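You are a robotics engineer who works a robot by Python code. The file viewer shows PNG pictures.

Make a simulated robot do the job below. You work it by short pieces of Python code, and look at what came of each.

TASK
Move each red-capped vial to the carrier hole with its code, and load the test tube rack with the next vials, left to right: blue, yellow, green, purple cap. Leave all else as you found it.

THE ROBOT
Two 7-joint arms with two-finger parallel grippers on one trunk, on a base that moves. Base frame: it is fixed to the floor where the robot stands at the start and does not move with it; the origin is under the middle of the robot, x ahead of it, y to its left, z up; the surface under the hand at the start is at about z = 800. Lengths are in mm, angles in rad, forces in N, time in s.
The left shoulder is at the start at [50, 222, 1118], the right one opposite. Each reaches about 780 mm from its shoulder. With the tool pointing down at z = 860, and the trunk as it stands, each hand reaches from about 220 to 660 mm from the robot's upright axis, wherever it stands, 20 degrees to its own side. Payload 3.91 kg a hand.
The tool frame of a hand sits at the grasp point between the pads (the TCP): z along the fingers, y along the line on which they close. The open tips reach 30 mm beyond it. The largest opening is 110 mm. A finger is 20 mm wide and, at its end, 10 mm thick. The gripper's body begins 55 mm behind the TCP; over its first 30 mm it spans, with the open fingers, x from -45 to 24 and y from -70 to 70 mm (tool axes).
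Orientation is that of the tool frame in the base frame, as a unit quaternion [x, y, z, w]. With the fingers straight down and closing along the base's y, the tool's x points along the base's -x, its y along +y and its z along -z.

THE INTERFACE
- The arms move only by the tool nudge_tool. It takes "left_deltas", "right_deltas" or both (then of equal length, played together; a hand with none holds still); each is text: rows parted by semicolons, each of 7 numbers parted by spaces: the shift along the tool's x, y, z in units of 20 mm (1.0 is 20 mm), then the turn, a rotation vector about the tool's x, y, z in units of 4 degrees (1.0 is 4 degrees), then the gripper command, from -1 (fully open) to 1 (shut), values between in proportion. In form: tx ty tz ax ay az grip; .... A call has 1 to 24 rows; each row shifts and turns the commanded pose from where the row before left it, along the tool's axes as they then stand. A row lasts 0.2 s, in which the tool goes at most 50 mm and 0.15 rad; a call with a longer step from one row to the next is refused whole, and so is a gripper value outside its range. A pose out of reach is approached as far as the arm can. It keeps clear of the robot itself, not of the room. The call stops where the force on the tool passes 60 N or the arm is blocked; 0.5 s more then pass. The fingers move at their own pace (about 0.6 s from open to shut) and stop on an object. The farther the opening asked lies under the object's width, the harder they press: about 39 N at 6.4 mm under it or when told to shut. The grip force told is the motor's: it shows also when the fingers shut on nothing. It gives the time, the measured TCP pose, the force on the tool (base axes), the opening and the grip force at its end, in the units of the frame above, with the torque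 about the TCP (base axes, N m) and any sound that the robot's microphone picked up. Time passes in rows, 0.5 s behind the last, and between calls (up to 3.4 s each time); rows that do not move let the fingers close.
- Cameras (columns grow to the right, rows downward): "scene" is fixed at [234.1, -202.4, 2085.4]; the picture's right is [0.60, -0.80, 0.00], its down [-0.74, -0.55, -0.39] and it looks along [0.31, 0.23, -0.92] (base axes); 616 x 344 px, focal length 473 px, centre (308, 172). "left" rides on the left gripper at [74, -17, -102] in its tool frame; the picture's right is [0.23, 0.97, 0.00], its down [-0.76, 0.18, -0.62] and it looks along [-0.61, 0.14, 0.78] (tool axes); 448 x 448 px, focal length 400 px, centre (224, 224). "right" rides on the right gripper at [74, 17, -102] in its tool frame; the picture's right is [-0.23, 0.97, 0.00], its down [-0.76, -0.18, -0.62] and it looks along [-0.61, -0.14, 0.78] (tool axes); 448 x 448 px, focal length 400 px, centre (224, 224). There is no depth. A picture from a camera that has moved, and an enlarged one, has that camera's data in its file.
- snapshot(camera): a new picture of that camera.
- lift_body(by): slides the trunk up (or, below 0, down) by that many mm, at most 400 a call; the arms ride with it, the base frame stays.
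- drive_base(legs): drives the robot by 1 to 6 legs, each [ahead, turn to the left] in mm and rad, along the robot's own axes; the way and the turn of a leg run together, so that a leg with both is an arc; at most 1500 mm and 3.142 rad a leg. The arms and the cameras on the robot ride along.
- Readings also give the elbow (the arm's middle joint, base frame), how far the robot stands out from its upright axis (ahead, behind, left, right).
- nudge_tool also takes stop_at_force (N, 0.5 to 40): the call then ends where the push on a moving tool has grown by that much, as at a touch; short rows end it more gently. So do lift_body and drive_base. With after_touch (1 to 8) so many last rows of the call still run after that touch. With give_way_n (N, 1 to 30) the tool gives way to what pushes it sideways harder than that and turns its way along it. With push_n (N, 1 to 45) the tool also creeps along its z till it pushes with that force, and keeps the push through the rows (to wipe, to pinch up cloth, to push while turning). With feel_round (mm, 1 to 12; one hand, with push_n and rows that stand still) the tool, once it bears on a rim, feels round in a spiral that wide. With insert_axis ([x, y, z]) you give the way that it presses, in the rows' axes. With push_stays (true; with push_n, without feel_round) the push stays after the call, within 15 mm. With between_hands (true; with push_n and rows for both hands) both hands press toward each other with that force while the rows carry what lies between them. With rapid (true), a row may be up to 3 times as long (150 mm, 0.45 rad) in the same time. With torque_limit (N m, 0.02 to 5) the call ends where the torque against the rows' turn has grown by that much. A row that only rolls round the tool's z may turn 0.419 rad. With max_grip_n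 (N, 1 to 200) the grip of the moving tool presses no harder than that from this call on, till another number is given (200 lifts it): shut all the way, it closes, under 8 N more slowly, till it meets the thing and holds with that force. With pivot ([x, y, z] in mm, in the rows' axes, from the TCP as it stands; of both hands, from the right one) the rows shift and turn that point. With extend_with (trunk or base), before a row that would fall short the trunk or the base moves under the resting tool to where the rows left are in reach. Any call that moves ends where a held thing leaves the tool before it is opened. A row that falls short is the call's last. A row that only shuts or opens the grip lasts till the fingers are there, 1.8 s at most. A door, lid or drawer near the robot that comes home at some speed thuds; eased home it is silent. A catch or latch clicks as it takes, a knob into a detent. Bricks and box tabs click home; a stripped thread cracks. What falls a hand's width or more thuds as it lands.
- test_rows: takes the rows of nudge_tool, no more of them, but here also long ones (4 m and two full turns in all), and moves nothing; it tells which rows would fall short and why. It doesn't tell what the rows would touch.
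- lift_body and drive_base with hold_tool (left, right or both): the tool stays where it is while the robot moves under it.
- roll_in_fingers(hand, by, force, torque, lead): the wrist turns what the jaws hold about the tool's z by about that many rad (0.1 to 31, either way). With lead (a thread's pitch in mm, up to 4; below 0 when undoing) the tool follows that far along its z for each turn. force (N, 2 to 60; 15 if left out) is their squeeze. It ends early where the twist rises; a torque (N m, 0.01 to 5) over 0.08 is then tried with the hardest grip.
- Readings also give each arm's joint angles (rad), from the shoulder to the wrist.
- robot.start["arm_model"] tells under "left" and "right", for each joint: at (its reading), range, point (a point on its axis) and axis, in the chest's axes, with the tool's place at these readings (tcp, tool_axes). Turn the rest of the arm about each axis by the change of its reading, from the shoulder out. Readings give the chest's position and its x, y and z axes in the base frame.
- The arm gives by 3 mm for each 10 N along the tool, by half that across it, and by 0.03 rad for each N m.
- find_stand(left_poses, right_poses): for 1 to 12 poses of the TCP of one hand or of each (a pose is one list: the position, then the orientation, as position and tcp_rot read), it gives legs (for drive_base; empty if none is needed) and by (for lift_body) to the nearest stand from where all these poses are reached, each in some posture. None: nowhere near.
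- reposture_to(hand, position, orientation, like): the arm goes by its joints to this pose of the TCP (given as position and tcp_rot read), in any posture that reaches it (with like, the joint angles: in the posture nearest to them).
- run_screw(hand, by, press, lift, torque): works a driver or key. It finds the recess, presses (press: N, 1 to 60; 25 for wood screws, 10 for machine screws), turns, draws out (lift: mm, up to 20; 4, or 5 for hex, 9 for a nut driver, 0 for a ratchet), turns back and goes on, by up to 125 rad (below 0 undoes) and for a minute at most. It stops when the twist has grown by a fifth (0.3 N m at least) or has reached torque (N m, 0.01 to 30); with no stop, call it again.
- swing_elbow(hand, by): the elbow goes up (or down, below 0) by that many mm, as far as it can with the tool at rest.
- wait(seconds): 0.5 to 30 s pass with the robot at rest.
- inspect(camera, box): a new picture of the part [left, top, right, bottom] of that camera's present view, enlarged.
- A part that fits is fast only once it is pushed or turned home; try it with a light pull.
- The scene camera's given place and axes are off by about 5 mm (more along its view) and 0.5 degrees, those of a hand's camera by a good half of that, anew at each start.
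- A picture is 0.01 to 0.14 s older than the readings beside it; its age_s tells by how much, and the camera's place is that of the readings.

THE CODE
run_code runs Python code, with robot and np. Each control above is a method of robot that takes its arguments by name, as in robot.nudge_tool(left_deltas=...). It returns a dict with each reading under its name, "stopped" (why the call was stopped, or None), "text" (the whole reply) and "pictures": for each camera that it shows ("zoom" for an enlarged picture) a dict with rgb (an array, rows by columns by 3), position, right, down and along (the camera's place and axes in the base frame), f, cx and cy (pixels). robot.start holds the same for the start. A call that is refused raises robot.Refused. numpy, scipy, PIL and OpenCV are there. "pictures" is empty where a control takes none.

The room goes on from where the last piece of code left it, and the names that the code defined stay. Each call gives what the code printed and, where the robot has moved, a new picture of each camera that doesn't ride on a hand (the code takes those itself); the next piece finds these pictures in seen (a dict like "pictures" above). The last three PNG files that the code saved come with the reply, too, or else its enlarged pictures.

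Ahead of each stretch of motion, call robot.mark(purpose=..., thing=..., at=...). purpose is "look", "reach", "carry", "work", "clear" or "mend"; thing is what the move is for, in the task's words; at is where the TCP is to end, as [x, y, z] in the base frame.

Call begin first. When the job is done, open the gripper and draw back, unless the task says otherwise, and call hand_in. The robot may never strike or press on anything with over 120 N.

Request:
begin()

```text
The code runs in /workdir/runs/start0.
t: 0.0
left_position: [460.3, 291.9, 1119.8]
left_tcp_rot: [-0.001, 1.0, 0.0, 0.0]
left_wrist_force: [1.0, -0.1, -0.2]
left_moment: [0.03, 0.02, 0.02]
left_finger_gap: 110.1
left_grasp_force: 0.1
left_joint angles: [-0.668, 2.381, 0.845, 1.487, 2.175, -1.611, 0.506]
left_elbow: [197.4, 415.0, 1286.1]
right_position: [395.9, -73.9, 1129.2]
right_tcp_rot: [0.0, 1.0, 0.001, 0.001]
right_wrist_force: [0.0, 0.2, -0.3]
right_moment: [0.0, 0.01, -0.01]
right_finger_gap: 110.0
right_grasp_force: 0.0
right_joint angles: [1.815, 0.405, -1.201, 1.649, -1.285, 2.004, -1.792]
right_elbow: [320.9, -326.5, 1192.2]
trunk travel left (down, up): [-360.0, 123.0]
robot x, y, heading: [1.8, -0.8, -0.0]
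stands out: [506.0, 293.0, 490.0, 390.0]
chest position: [1.0, -0.6, 1117.9]
chest axes: [[1.0, 0.0, 0.0], [0.0, 1.0, 0.0], [0.0, 0.0, 1.0]]
at 0 s; pictures: scene
```

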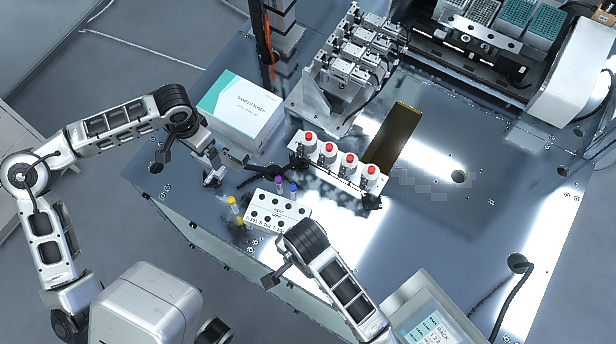

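```python
from PIL import Image
import json
print(robot.start.keys())
print(robot.start["arm_model"])
def save(p,name,scale=1):
    im=Image.fromarray(np.asarray(p['rgb']).astype(np.uint8))
    if scale!=1: im=im.resize((int(im.width*scale),int(im.height*scale)),Image.LANCZOS)
    im.save(name)
r=robot.inspect(camera='scene',box=[190,110,410,270]); z0=r['pictures']['zoom']; print(r['text']); print({k:v for k,v in z0.items() if k!='rgb'}, z0['rgb'].shape)
save(z0,'z0.png')
L0=robot.snapshot(camera='left')['pictures']['left']; save(L0,'L0.png',2)
R0=robot.snapshot(camera='right')['pictures']['right']; save(R0,'R0.png',2)
```

```text
dict_keys(['stopped', 'text', 't', 'left_position', 'left_tcp_rot', 'left_wrist_force', 'left_moment', 'left_finger_gap', 'left_grasp_force', 'left_joint angles', 'left_elbow', 'right_position', 'right_tcp_rot', 'right_wrist_force', 'right_moment', 'right_finger_gap', 'right_grasp_force', 'right_joint angles', 'right_elbow', 'trunk travel left (down, up)', 'robot x, y, heading', 'stands out', 'chest position', 'chest axes', 'pictures', 'arm_model'])
{'left': {'at': [-0.66846, 2.38115, 0.84509, 1.48737, 2.17398, -1.61111, 0.50545], 'range': [[-1.15192, 2.96706], [-0.40143, 2.56563], [-2.56563, 2.56563], [0.03491, 2.51327], [-2.86234, 2.86234], [-2.00713, 2.00713], [-3.00197, 3.00197]], 'point': [[50.0, 157.8, 0.0], [50.0, 222.2, 0.0], [90.1, 283.8, 50.8], [200.4, 416.5, 169.1], [288.6, 386.7, 184.2], [460.0, 292.2, 192.2], [460.0, 292.2, 137.2]], 'axis': [[0.0, -1.0, 0.0], [0.7848, 0.0, -0.6198], [-0.449, -0.6893, -0.5686], [0.3036, 0.4808, -0.8226], [-0.8749, 0.4826, -0.0408], [-0.483, -0.8756, -0.0004], [-0.0007, -0.0001, 1.0]], 'slides': [False, False, False, False, False, False, False], 'tcp': [460.1, 292.2, 2.2], 'tool_axes': [[-1.0, -0.0013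, -0.0007], [-0.0013, 1.0, 0.0001], [0.0007, 0.0001, -1.0]]}, 'right': {'at': [1.81514, 0.40561, -1.20096, 1.64864, -1.28491, 2.00416, -1.7921], 'range': [[-1.15192, 2.96706], [-0.40143, 2.56563], [-2.56563, 2.56563], [0.03491, 2.51327], [-2.86234, 2.86234], [-2.00713, 2.00713], [-3.00197, 3.00197]], 'point': [[50.0, -157.8, 0.0], [50.0, -222.2, 0.0], [129.6, -257.5, 19.8], [320.7, -322.5, 74.9], [357.3, -247.5, 118.9], [396.4, -74.3, 201.3], [396.4, -74.2, 146.3]], 'axis': [[0.0, -1.0, 0.0], [0.2419, 0.0, -0.9703], [0.8916, -0.3946, 0.2223], [-0.3639, -0.3321, 0.8702], [0.1995, 0.8848, 0.4211], [-0.9755, 0.2199, 0.0001], [0.0002, 0.0013, -1.0]], 'slides': [False, False, False, False, False, False, False], 'tcp': [396.4, -74.0, 11.3], 'tool_axes': [[-1.0, 0.0004, -0.0002], [0.0004, 1.0, 0.0013], [0.0002, 0.0013, -1.0]]}}
2.15 times; it has an f, cx and cy of its own
{'position': array([ 234.1, -202.4, 2085.4]), 'right': array([ 0.5983, -0.8012,  0.    ]), 'down': array([-0.7368, -0.5502, -0.3928]), 'along': array([ 0.3148,  0.235 , -0.9196]), 'f': 1016.0, 'cx': 325.2, 'cy': 133.3, 'age_s': 0.013} (344, 616, 3)
at 0 s; pictures: z0.png, L0.png, R0.png
```

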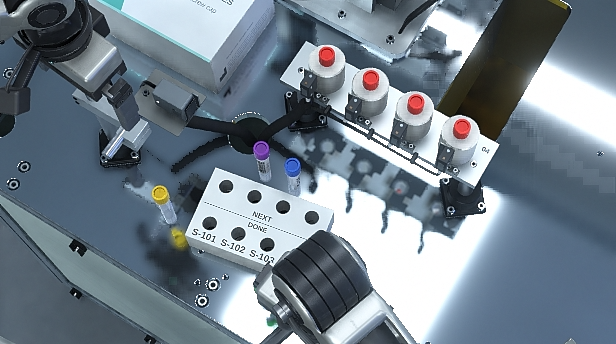

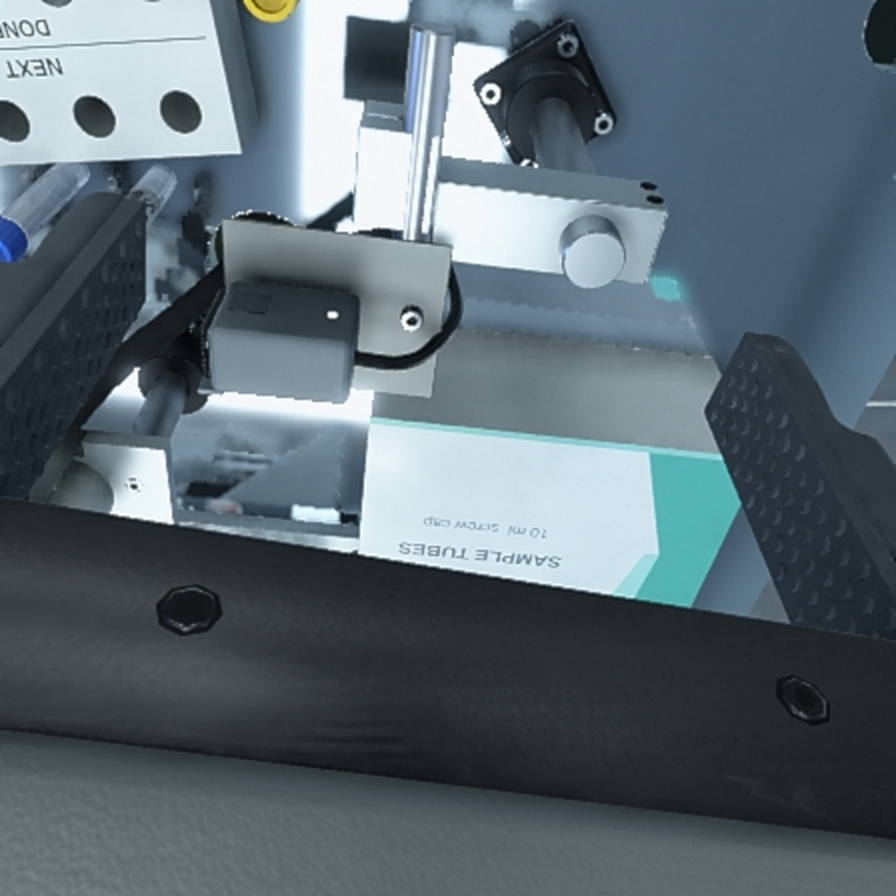

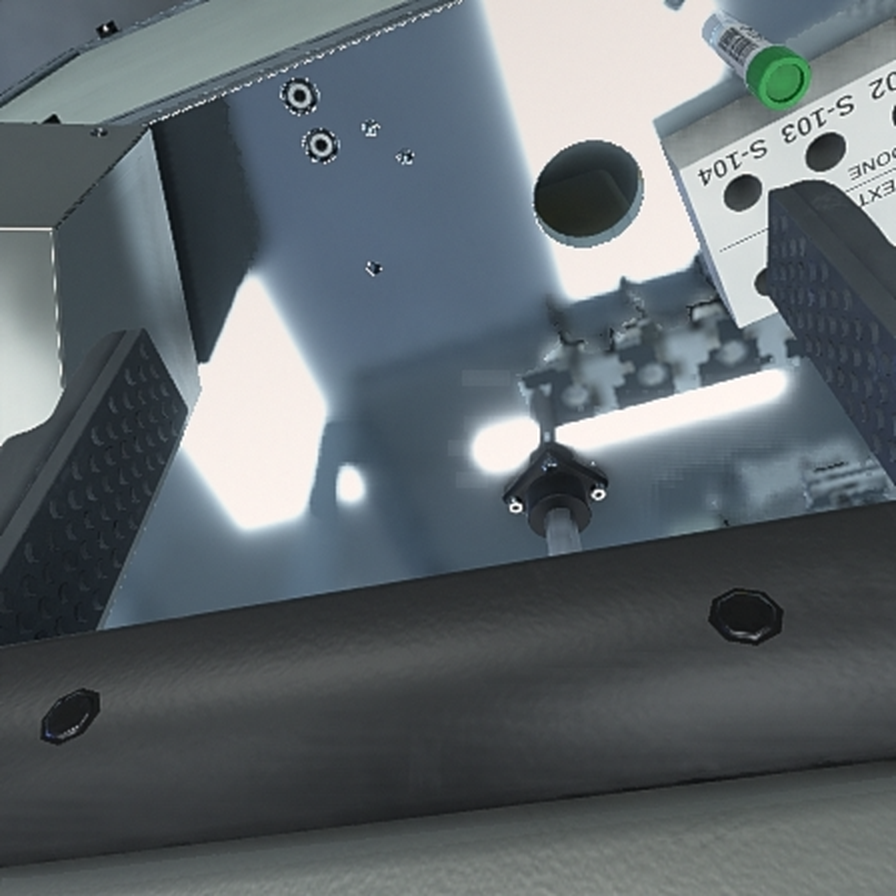

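```python
def zoom(cam,box,name,scale=1):
    r=robot.inspect(camera=cam,box=[int(b) for b in box]); z=r['pictures']['zoom']; save(z,name,scale); return z
za=zoom('scene',[285,120,395,215],'za.png',2)
zb=zoom('scene',[215,165,325,245],'zb.png',2)
zc=zoom('scene',[190,120,300,200],'zc.png',2)
print(za['f'],za['cx'],za['cy'],za['rgb'].shape)
```

```text
1711.2 192.1 188.3 (344, 616, 3)
at 0 s; pictures: za.png, zb.png, zc.png
```

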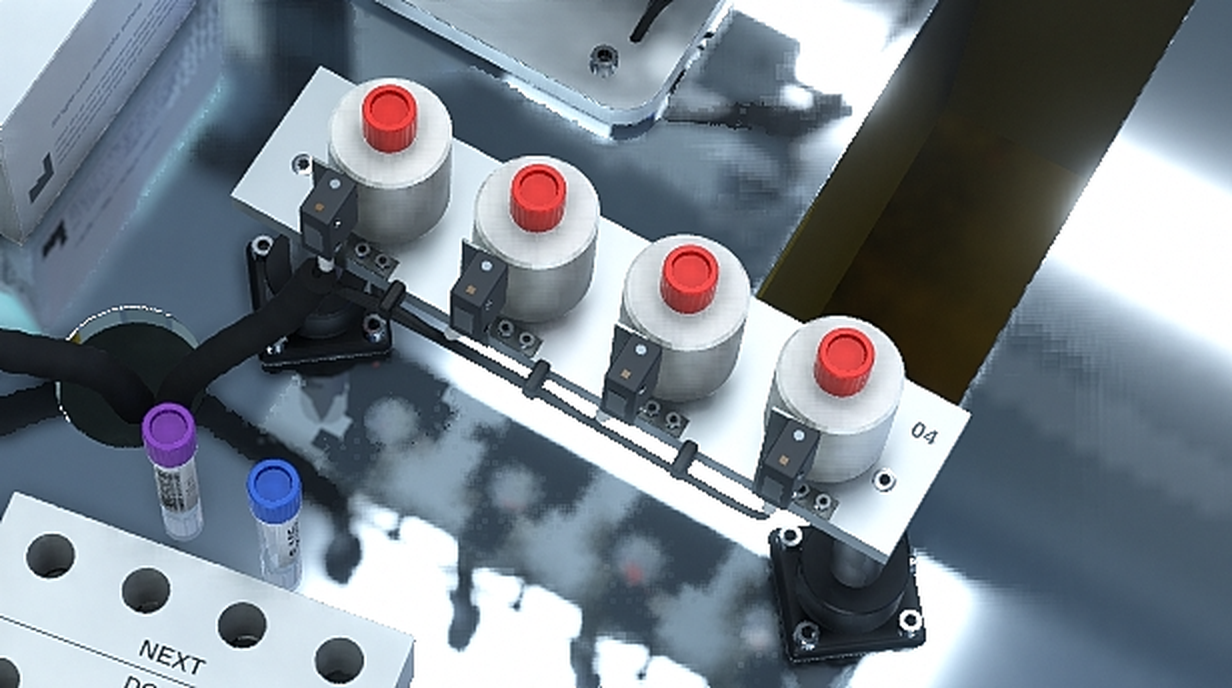

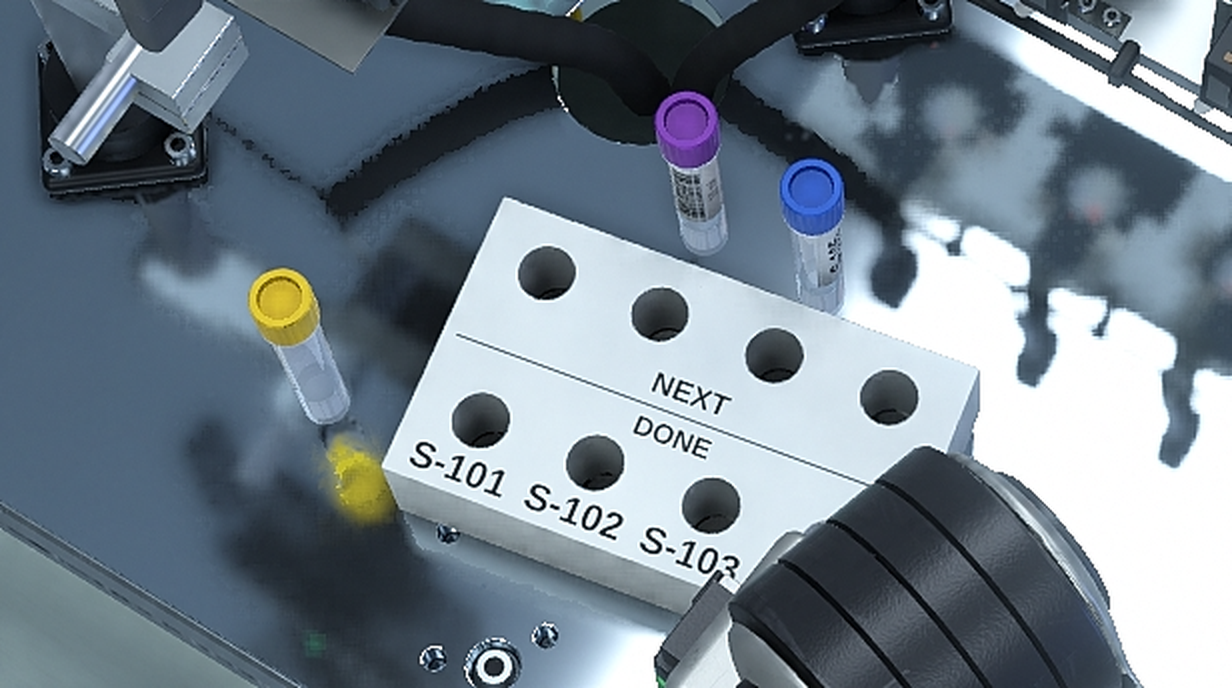

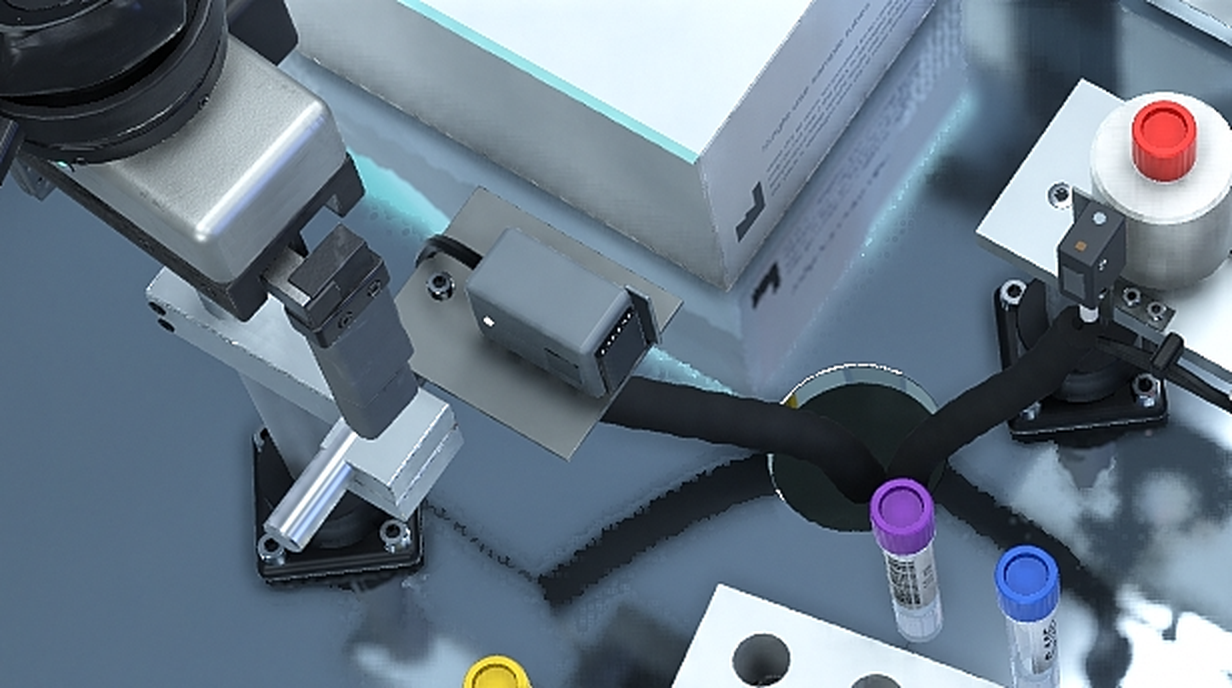

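```python
zl=zoom('left',[0,0,160,160],'zl.png',2)
zr=zoom('right',[300,0,448,170],'zr.png',2)
zs=zoom('scene',[100,0,616,344],'zs.png',2)
for z in (zl,zr,L0,R0): print({k:v for k,v in z.items() if k!='rgb'}, z['rgb'].shape)
```

```text
{'position': array([ 388. ,  274. , 1224.5]), 'right': array([-0.2285,  0.9735,  0.0012]), 'down': array([0.7615, 0.178 , 0.6233]), 'along': array([ 0.6066,  0.1433, -0.782 ]), 'f': 1120.8, 'cx': 627.2, 'cy': 627.2, 'age_s': 0.043} (448, 448, 3)
{'position': array([ 323.2,  -57.4, 1231.2]), 'right': array([0.229 , 0.9734, 0.0026]), 'down': array([ 0.761 , -0.1808,  0.623 ]), 'along': array([ 0.607 , -0.1406, -0.7822]), 'f': 1054.9, 'cx': -142.3, 'cy': 590.3, 'age_s': 0.04} (448, 448, 3)
{'position': array([ 388. ,  274. , 1224.5]), 'right': array([-0.2285,  0.9735,  0.0012]), 'down': array([0.7615, 0.178 , 0.6233]), 'along': array([ 0.6066,  0.1433, -0.782 ]), 'f': 400.3, 'cx': 224.0, 'cy': 224.0, 'age_s': 0.043} (448, 448, 3)
{'position': array([ 323.2,  -57.4, 1231.2]), 'right': array([0.229 , 0.9734, 0.0026]), 'down': array([ 0.761 , -0.1808,  0.623 ]), 'along': array([ 0.607 , -0.1406, -0.7822]), 'f': 400.3, 'cx': 224.0, 'cy': 224.0, 'age_s': 0.04} (448, 448, 3)
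at 0 s; pictures: zl.png, zr.png, zs.png
```

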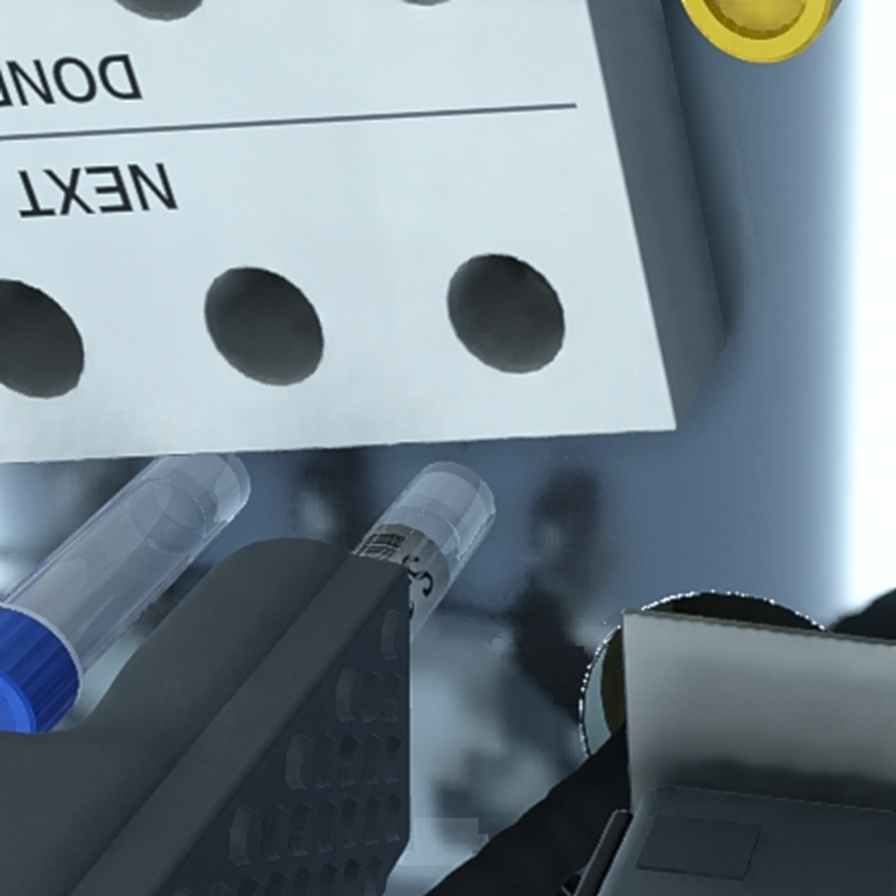

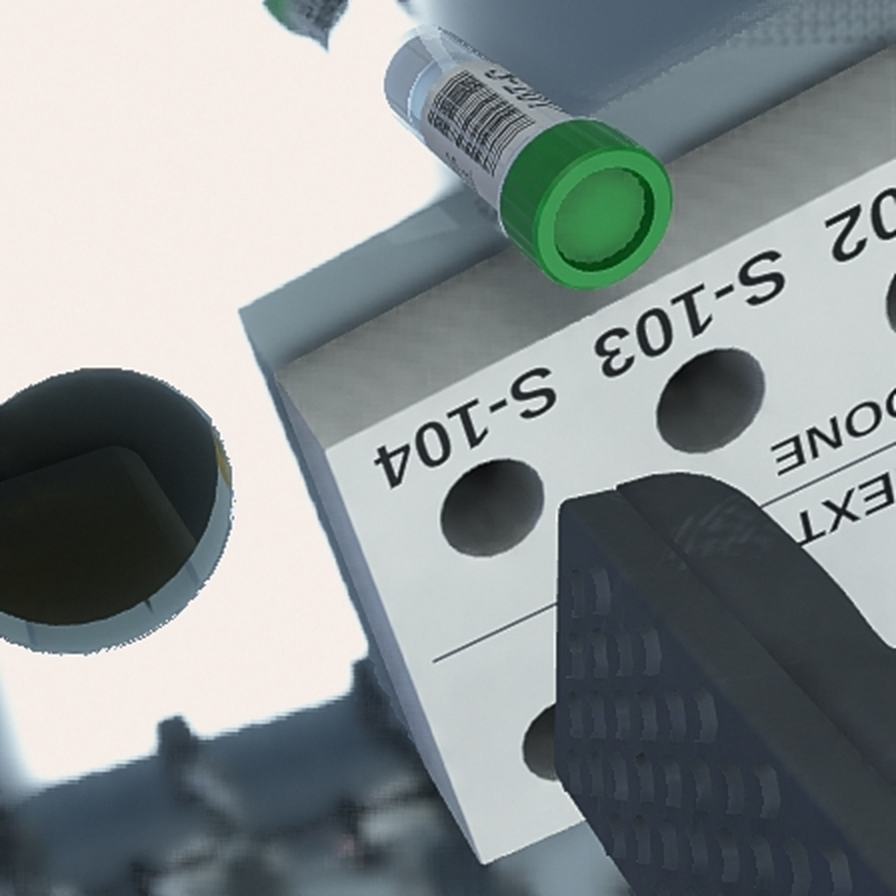

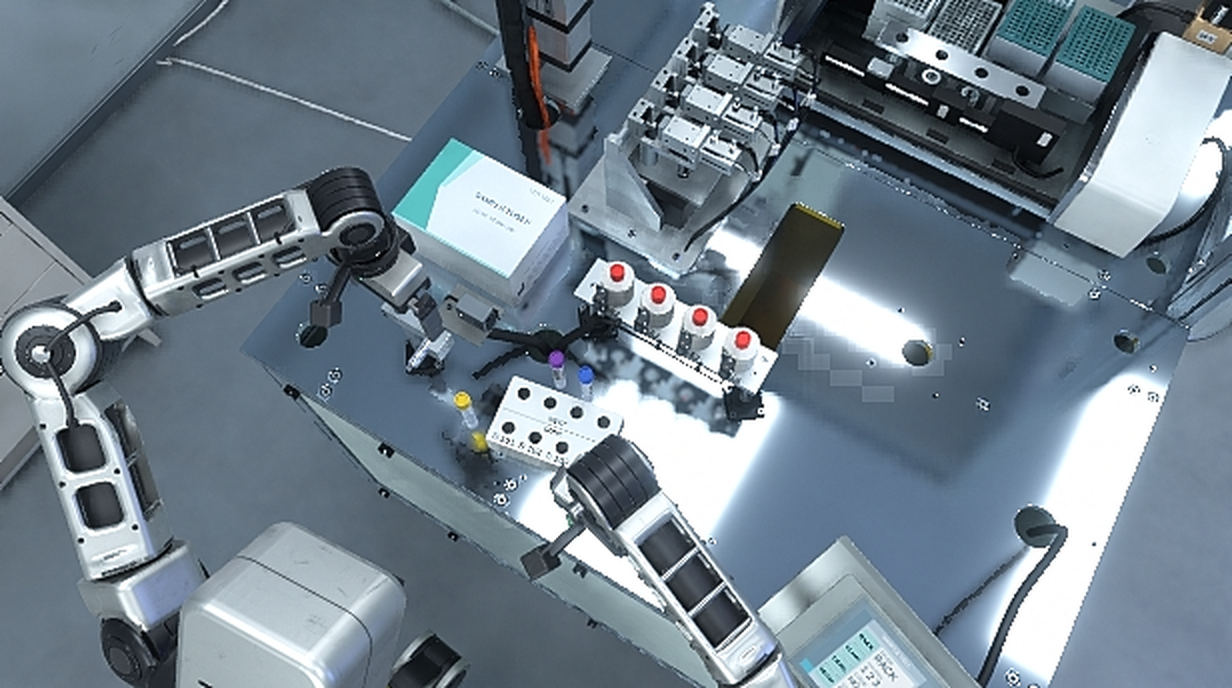

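```python
zd=zoom('scene',[385,290,485,344],'zd.png',2)
im=Image.open('zd.png').rotate(60,expand=True,resample=Image.BICUBIC); im.save('zd_rot.png')
```

```text
at 0 s; pictures: zd.png, zd_rot.png
```

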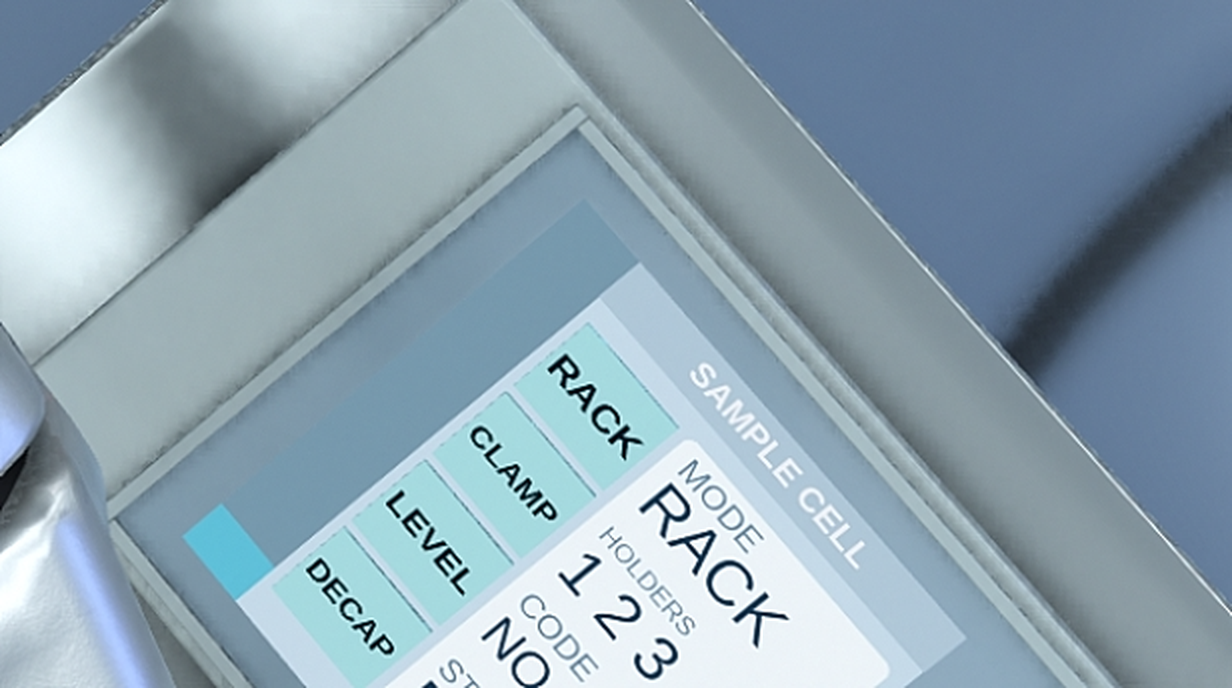

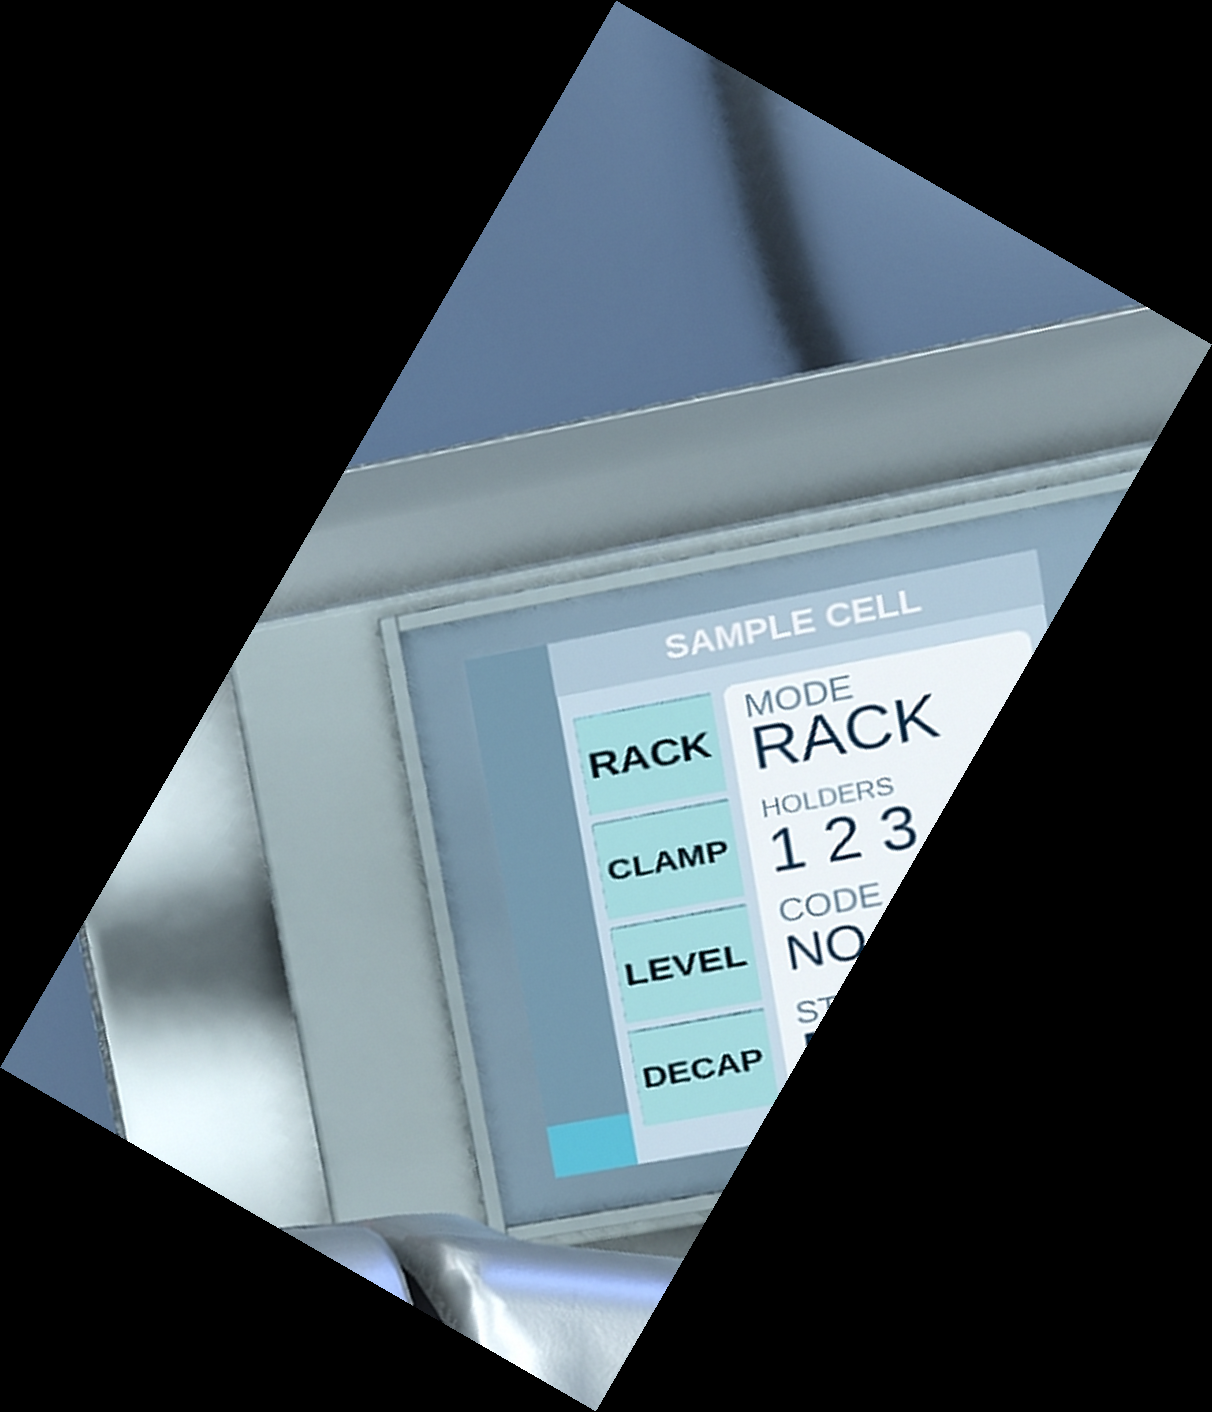

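```python
from scipy.spatial.transform import Rotation as Rot
import cv2
np.set_printoptions(precision=2,suppress=True,linewidth=160)
def ray(p,u,v,s=1):
    u=u/s; v=v/s
    d=np.array(p['along'])+np.array(p['right'])*(u-p['cx'])/p['f']+np.array(p['down'])*(v-p['cy'])/p['f']
    return np.array(p['position'],float), d/np.linalg.norm(d)
def atz(p,u,v,z,s=1):
    o,d=ray(p,u,v,s); return o+d*(z-o[2])/d[2]
def tri(rays):
    A=np.zeros((3,3)); b=np.zeros(3)
    for o,d in rays:
        M=np.eye(3)-np.outer(d,d); A+=M; b+=M@o
    x=np.linalg.solve(A,b)
    return x,[float(np.linalg.norm(np.cross(x-o,d))) for o,d in rays]
def proj(p,X,s=1):
    d=np.asarray(X,float)-np.array(p['position'])
    z=d@np.array(p['along'])
    return np.stack([(p['cx']+p['f']*(d@np.array(p['right']))/z)*s,(p['cy']+p['f']*(d@np.array(p['down']))/z)*s],-1)
print('N1',tri([ray(zb,547,272,2),ray(zl,506,313,2)]))
print('N2',tri([ray(zb,660,314,2),ray(zl,264,325,2)]))
print('cFL',tri([ray(zb,505,198,2),ray(zl,676,429,2)]))
print('S103',tri([ray(zb,711,505,2),ray(zr,711,400,2)]))
print('cFR',tri([ray(zb,980,371,2),ray(zr,482,864,2)]))
print('yellow',tri([ray(zb,283,297,2),ray(zl,757,-15,2)]))
print('purple base',tri([ray(zb,704,232,2),ray(zl,447,505,2)]))
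for n,(u,v) in dict(y=(283,297),p=(687,120),b=(812,187)).items():
    print(n,[atz(zb,u,v,z,2) for z in (880,890,900)])
for n,(u,v) in dict(y=(325,401),p=(704,232)).items():
    print(n,[atz(zb,u,v,z,2) for z in (800,)])
print('green',[atz(zr,603,218,z,2) for z in (880,890,900)],atz(zr,433,73,800,2))
for (u,v) in [(389,108),(538,188),(690,269),(846,352)]:
    print([atz(za,u,v,z,2) for z in (950,975,1000)])
```

```text
N1 (array([525.19, 177.2 , 830.34]), [0.12767801287913036, 0.12767801287935135])
N2 (array([535.72, 138.  , 831.95]), [0.04244090681320887, 0.04244090681341772])
cFL (array([538.5 , 205.85, 827.6 ]), [0.5629043281845195, 0.5629043281845135])
S103 (array([488.16,  83.74, 851.59]), [4.228866097570269, 4.2288660975702355])
cFR (array([578.21,  44.39, 844.68]), [4.327687040390805, 4.327687040390761])
yellow (array([456.28, 221.98, 884.2 ]), [0.50562276257965, 0.5056227625796826])
purple base (array([578.84, 156.39, 788.14]), [0.41723493068530115, 0.4172349306853821])
y [array([457.58, 223.52, 880.  ]), array([455.72, 219.98, 890.  ]), array([453.87, 216.45, 900.  ])]
p [array([580.98, 158.86, 880.  ]), array([578.1 , 155.86, 890.  ]), array([575.23, 152.86, 900.  ])]
b [array([586.66, 112.73, 880.  ]), array([583.74, 110.12, 890.  ]), array([580.81, 107.51, 900.  ])]
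y [array([452.79, 216.82, 800.  ])]
p [array([575.28, 152.96, 800.  ])]
green [array([440.6 ,  58.44, 880.  ]), array([437.26,  55.14, 890.  ]), array([433.92,  51.85, 900.  ])] [434.22  53.63 800.  ]
[array([711.2 , 151.54, 950.  ]), array([700.69, 143.75, 975.  ]), array([ 690.19,  135.95, 1000.  ])]
[array([717.48,  87.55, 950.  ]), array([706.84,  81.17, 975.  ]), array([ 696.19,   74.78, 1000.  ])]
[array([723.96,  23.75, 950.  ]), array([713.17,  18.77, 975.  ]), array([ 702.39,   13.79, 1000.  ])]
[array([730.51, -40.35, 950.  ]), array([719.58, -43.92, 975.  ]), array([ 708.65,  -47.49, 1000.  ])]
at 0 s; pictures: none, as the robot has not moved
```

```python
S0=robot.snapshot(camera='scene')['pictures']['scene']
for uv in [(242,350),(400,452),(520,532)]: print('edge',atz(zs,*uv,800,2))
print('edge R',atz(R0,150,122,800,2),atz(R0,460,5,800,2))
print('scanner led',tri([ray(zc,489,321,2),ray(L0,332,314,2)]))
print('scanner screw',tri([ray(zc,440,285,2),ray(L0,411,319,2)]))
print('plate corner',tri([ray(zc,568,459,2),ray(L0,222,219,2)]))
print('rod end',tri([ray(zc,283,532,2),ray(L0,432,30,2)]))
print('box corner',tri([ray(zc,696,163,2),ray(L0,370,418,2)]))
qd=[0,1,0,0]
print(robot.find_stand(left_poses=[[700,144,990]+qd,[720,-44,990]+qd,[720,-44,1090]+qd,[437,55,900]+qd,[455,220,900]+qd]))
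print(robot.find_stand(right_poses=[[700,144,990]+qd,[720,-44,990]+qd,[720,-44,1090]+qd,[437,55,900]+qd,[455,220,900]+qd]))
z1=zoom('scene',[260,170,320,205],'z1.png',2); print(z1['f'])
z2=zoom('scene',[140,220,340,344],'z2.png',2)
```

```text
edge [336.4  562.25 800.  ]
edge [359.23 271.02 800.  ]
edge [372.57  64.21 800.  ]
edge R [ 411.32 -235.93  800.  ] [395.65 -67.34 800.  ]
scanner led (array([526.43, 265.61, 982.05]), [1.6893046557396314, 1.6893046557394664])
scanner screw (array([531.54, 293.21, 964.77]), [2.1167269998724265, 2.1167269998724114])
plate corner (array([510.2 , 224.16, 963.44]), [0.955109087290639, 0.9551090872907604])
rod end (array([441.74, 281.66, 951.  ]), [0.9779276767297602, 0.9779276767298106])
box corner (array([636.85, 289.58, 887.15]), [2.7770146206333144, 2.7770146206331434])
{'stopped': None, 'text': 'legs: [[0.0, -1.107], [167.7, 0.0], [0.0, 0.059]]\nby: 100.0', 'legs': [[0.0, -1.107], [167.7, 0.0], [0.0, 0.059]], 'by': 100.0, 'pictures': {}}
{'stopped': None, 'text': 'legs: [[0.0, -1.107], [167.7, 0.0], [0.0, 2.677]]\nby: 100.0', 'legs': [[0.0, -1.107], [167.7, 0.0], [0.0, 2.677]], 'by': 100.0, 'pictures': {}}
4644.6
at 0 s; pictures: scene, z1.png, z2.png
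```

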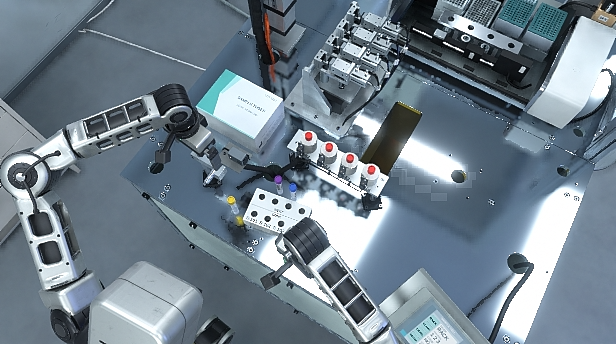

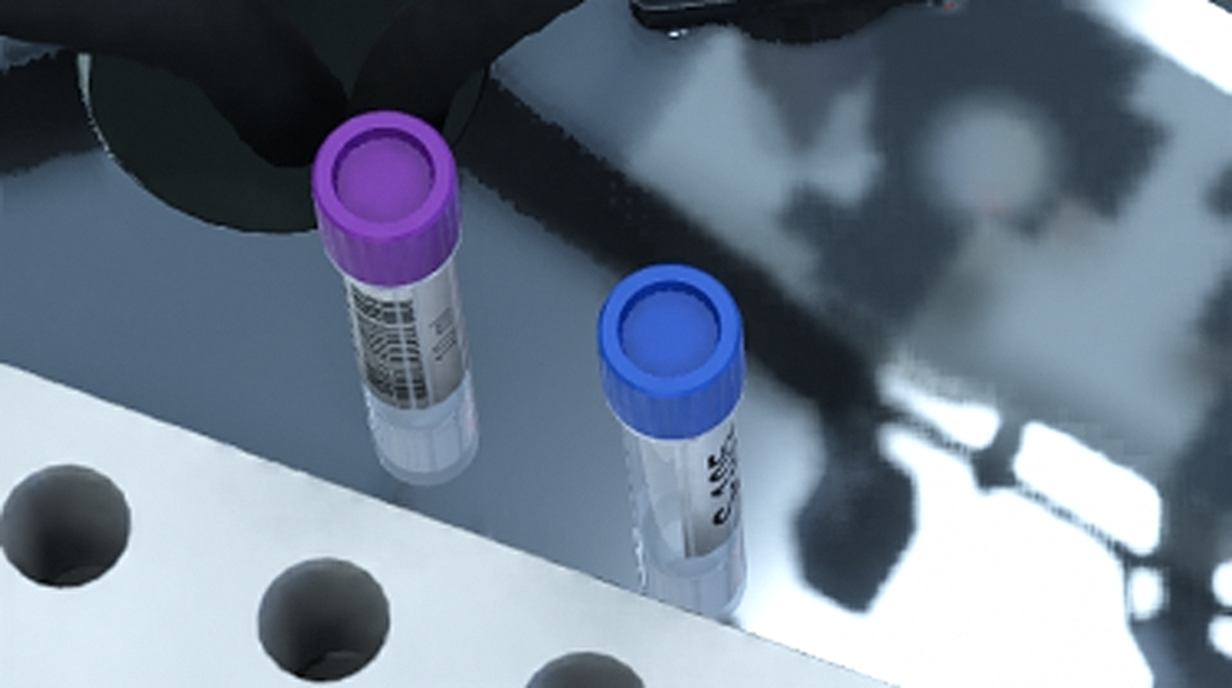

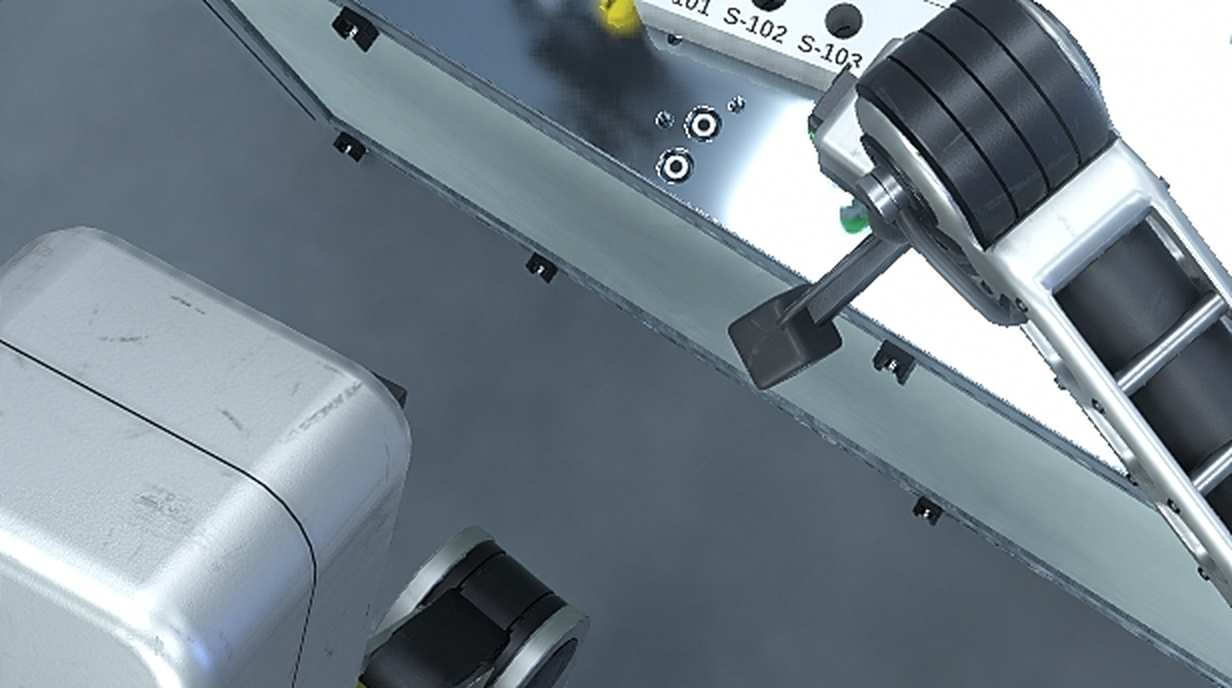

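```python
for z in (0,100,200,300,400,600): print(z,'corner',atz(z2,405,392,z,2),atz(z2,378,373,z,2),'free',atz(z2,600,685,z,2),atz(z2,420,540,z,2))
z3=zoom('scene',[20,230,260,344],'z3.png',2)
z4=zoom('scene',[350,255,510,344],'z4.png',2)
z5=zoom('right',[0,0,224,224],'z5.png',2)
```

```text
0 corner [225.02 364.04   0.  ] [223.31 390.77   0.  ] free [151.1  102.93   0.  ] [148.71 280.54   0.  ]
100 corner [225.46 336.88 100.  ] [223.82 362.32 100.  ] free [155.08  88.29 100.  ] [152.81 257.38 100.  ]
200 corner [225.89 309.72 200.  ] [224.34 333.88 200.  ] free [159.06  73.64 200.  ] [156.9  234.22 200.  ]
300 corner [226.33 282.56 300.  ] [224.86 305.43 300.  ] free [163.04  59.   300.  ] [161.   211.06 300.  ]
400 corner [226.76 255.39 400.  ] [225.38 276.99 400.  ] free [167.02  44.36 400.  ] [165.09 187.9  400.  ]
600 corner [227.63 201.07 600.  ] [226.41 220.1  600.  ] free [174.98  15.08 600.  ] [173.28 141.59 600.  ]
at 0 s; pictures: z3.png, z4.png, z5.png
```

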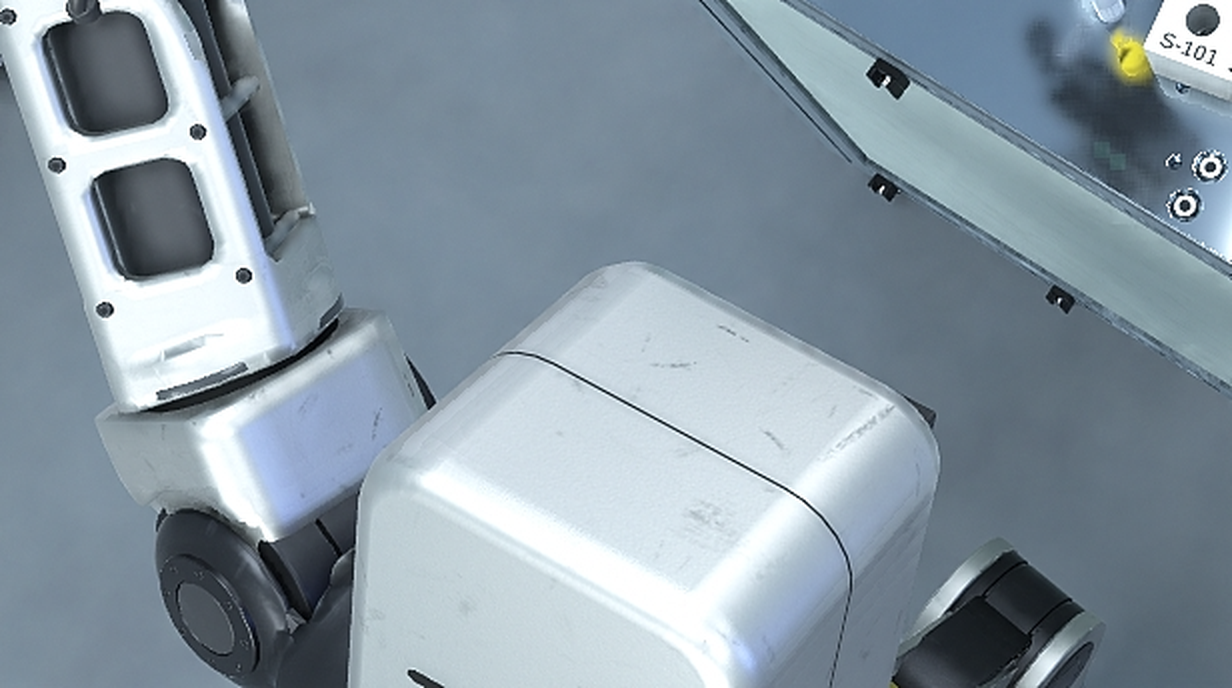

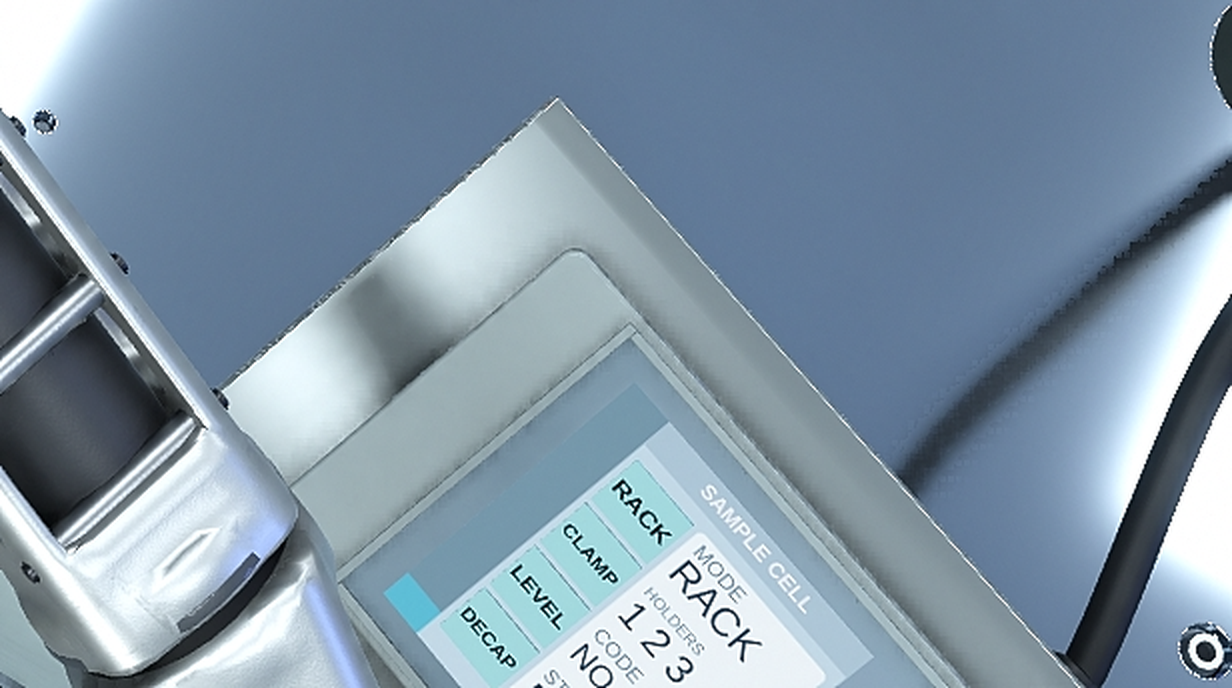

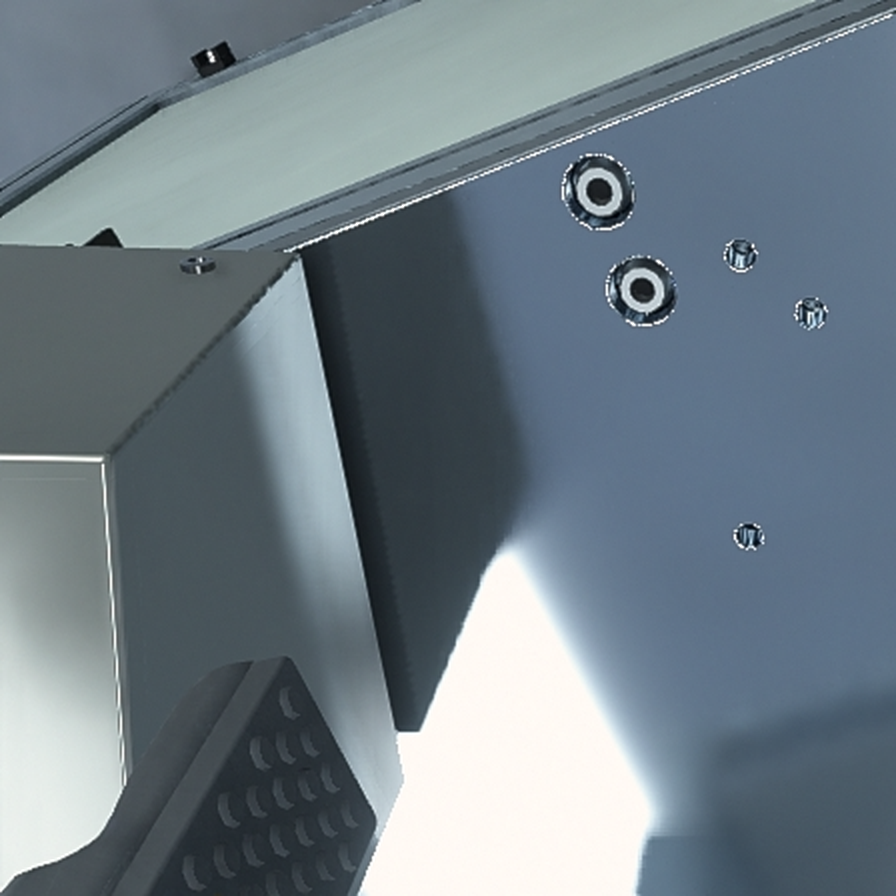

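```python
from scipy.optimize import least_squares
from scipy.spatial import ConvexHull
def colscore(rgb,c):
    a=rgb.astype(float); R,G,B=a[...,0],a[...,1],a[...,2]; m=a.max(-1)+10
    if c=='red': return (R-np.maximum(G,B))/m
    if c=='green': return (G-np.maximum(R,B))/m
    if c=='blue': return (B-np.maximum(R,G))/m-0.08
    if c=='yellow': return (np.minimum(R,G)-B)/m
    if c=='purple': return (np.minimum(R,B)-G)/m
def contour(p,c,near,thr=0.2):
    sc=cv2.GaussianBlur(colscore(p['rgb'],c),(0,0),0.7)
    sc=cv2.resize(sc,None,fx=4,fy=4,interpolation=cv2.INTER_LINEAR)
    m=(sc>thr).astype(np.uint8)
    cs,_=cv2.findContours(m,cv2.RETR_EXTERNAL,cv2.CHAIN_APPROX_NONE)
    cs=[(k[:,0,:]+0.5)/4 for k in cs if cv2.contourArea(k)>16*40]
    k=min(cs,key=lambda k:np.linalg.norm(k.mean(0)-near))
    return k[::max(1,len(k)//150)]
TH=np.linspace(0,2*np.pi,72,endpoint=False)
def circ(c,R,ax=(0,0,1)):
    ax=np.array(ax,float); ax/=np.linalg.norm(ax); e1=np.cross([0,1,0],ax); e1/=np.linalg.norm(e1); e2=np.cross(ax,e1)
    return np.array(c)+R*(np.outer(np.cos(TH),e1)+np.outer(np.sin(TH),e2))
def sil_res(p,pts,top,R,H,ax=(0,0,1)):
    ax=np.array(ax,float)
    P=proj(p,np.vstack([circ(top,R,ax),circ(np.array(top)-H*ax,R,ax)]))
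    eq=ConvexHull(P).equations
    return (pts@eq[:,:2].T+eq[:,2]).max(1)
def zoomat(cam,base,X,half,name=None,scale=2):
    u,v=proj(base,X); W,Hh=(616,344) if cam=='scene' else (448,448)
    hx=half*(616/344 if cam=='scene' else 1)
    u=min(max(u,hx),W-hx); v=min(max(v,half),Hh-half)
    r=robot.inspect(camera=cam,box=[int(round(u-hx)),int(round(v-half)),int(round(u+hx)),int(round(v+half))]); z=r['pictures']['zoom']
    if name: save(z,name,scale)
    return z
guess=dict(yellow=[455,220,890],purple=[578,156,890],blue=[584,110,890],r1=[700,144,975],r2=[707,81,975],r3=[713,19,975],r4=[720,-44,975])
SC={}
for n,g in guess.items():
    c='red' if n[0]=='r' else n
    z=zoomat('scene',S0,g,20)
    pts=contour(z,c,proj(z,g))
    f=least_squares(lambda x:sil_res(z,pts,[x[0],x[1],g[2]],x[2],x[3]),[g[0],g[1],10,18],loss='soft_l1')
    SC[n]=(z,pts); print(n,f.x,np.std(f.fun), 'dist',np.linalg.norm(np.array(g)-z['position']))
```

```text
yellow [454.64 220.49   9.93  16.42] 0.2630154506858727 dist 1286.9342368590558
purple [578.12 156.56   9.53  14.93] 3.101665909299692 dist 1294.4879026085953
blue [583.68 110.24  10.2   16.45] 0.34404409807659514 dist 1284.135868979603
r1 [700.71 143.56   9.95  16.76] 0.3153796250067505 dist 1253.0139384699598
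r2 [706.93  80.94   9.96  16.71] 0.3448180642775977 dist 1239.7330882089097
r3 [713.16  18.3    9.95  16.82] 0.4086132846307543 dist 1229.3702981608105
r4 [719.45 -44.44   9.95  16.92] 0.4083134070540131 dist 1222.3655467985018
at 0 s; pictures: 025_zoom.png, 026_zoom.png, 027_zoom.png
```

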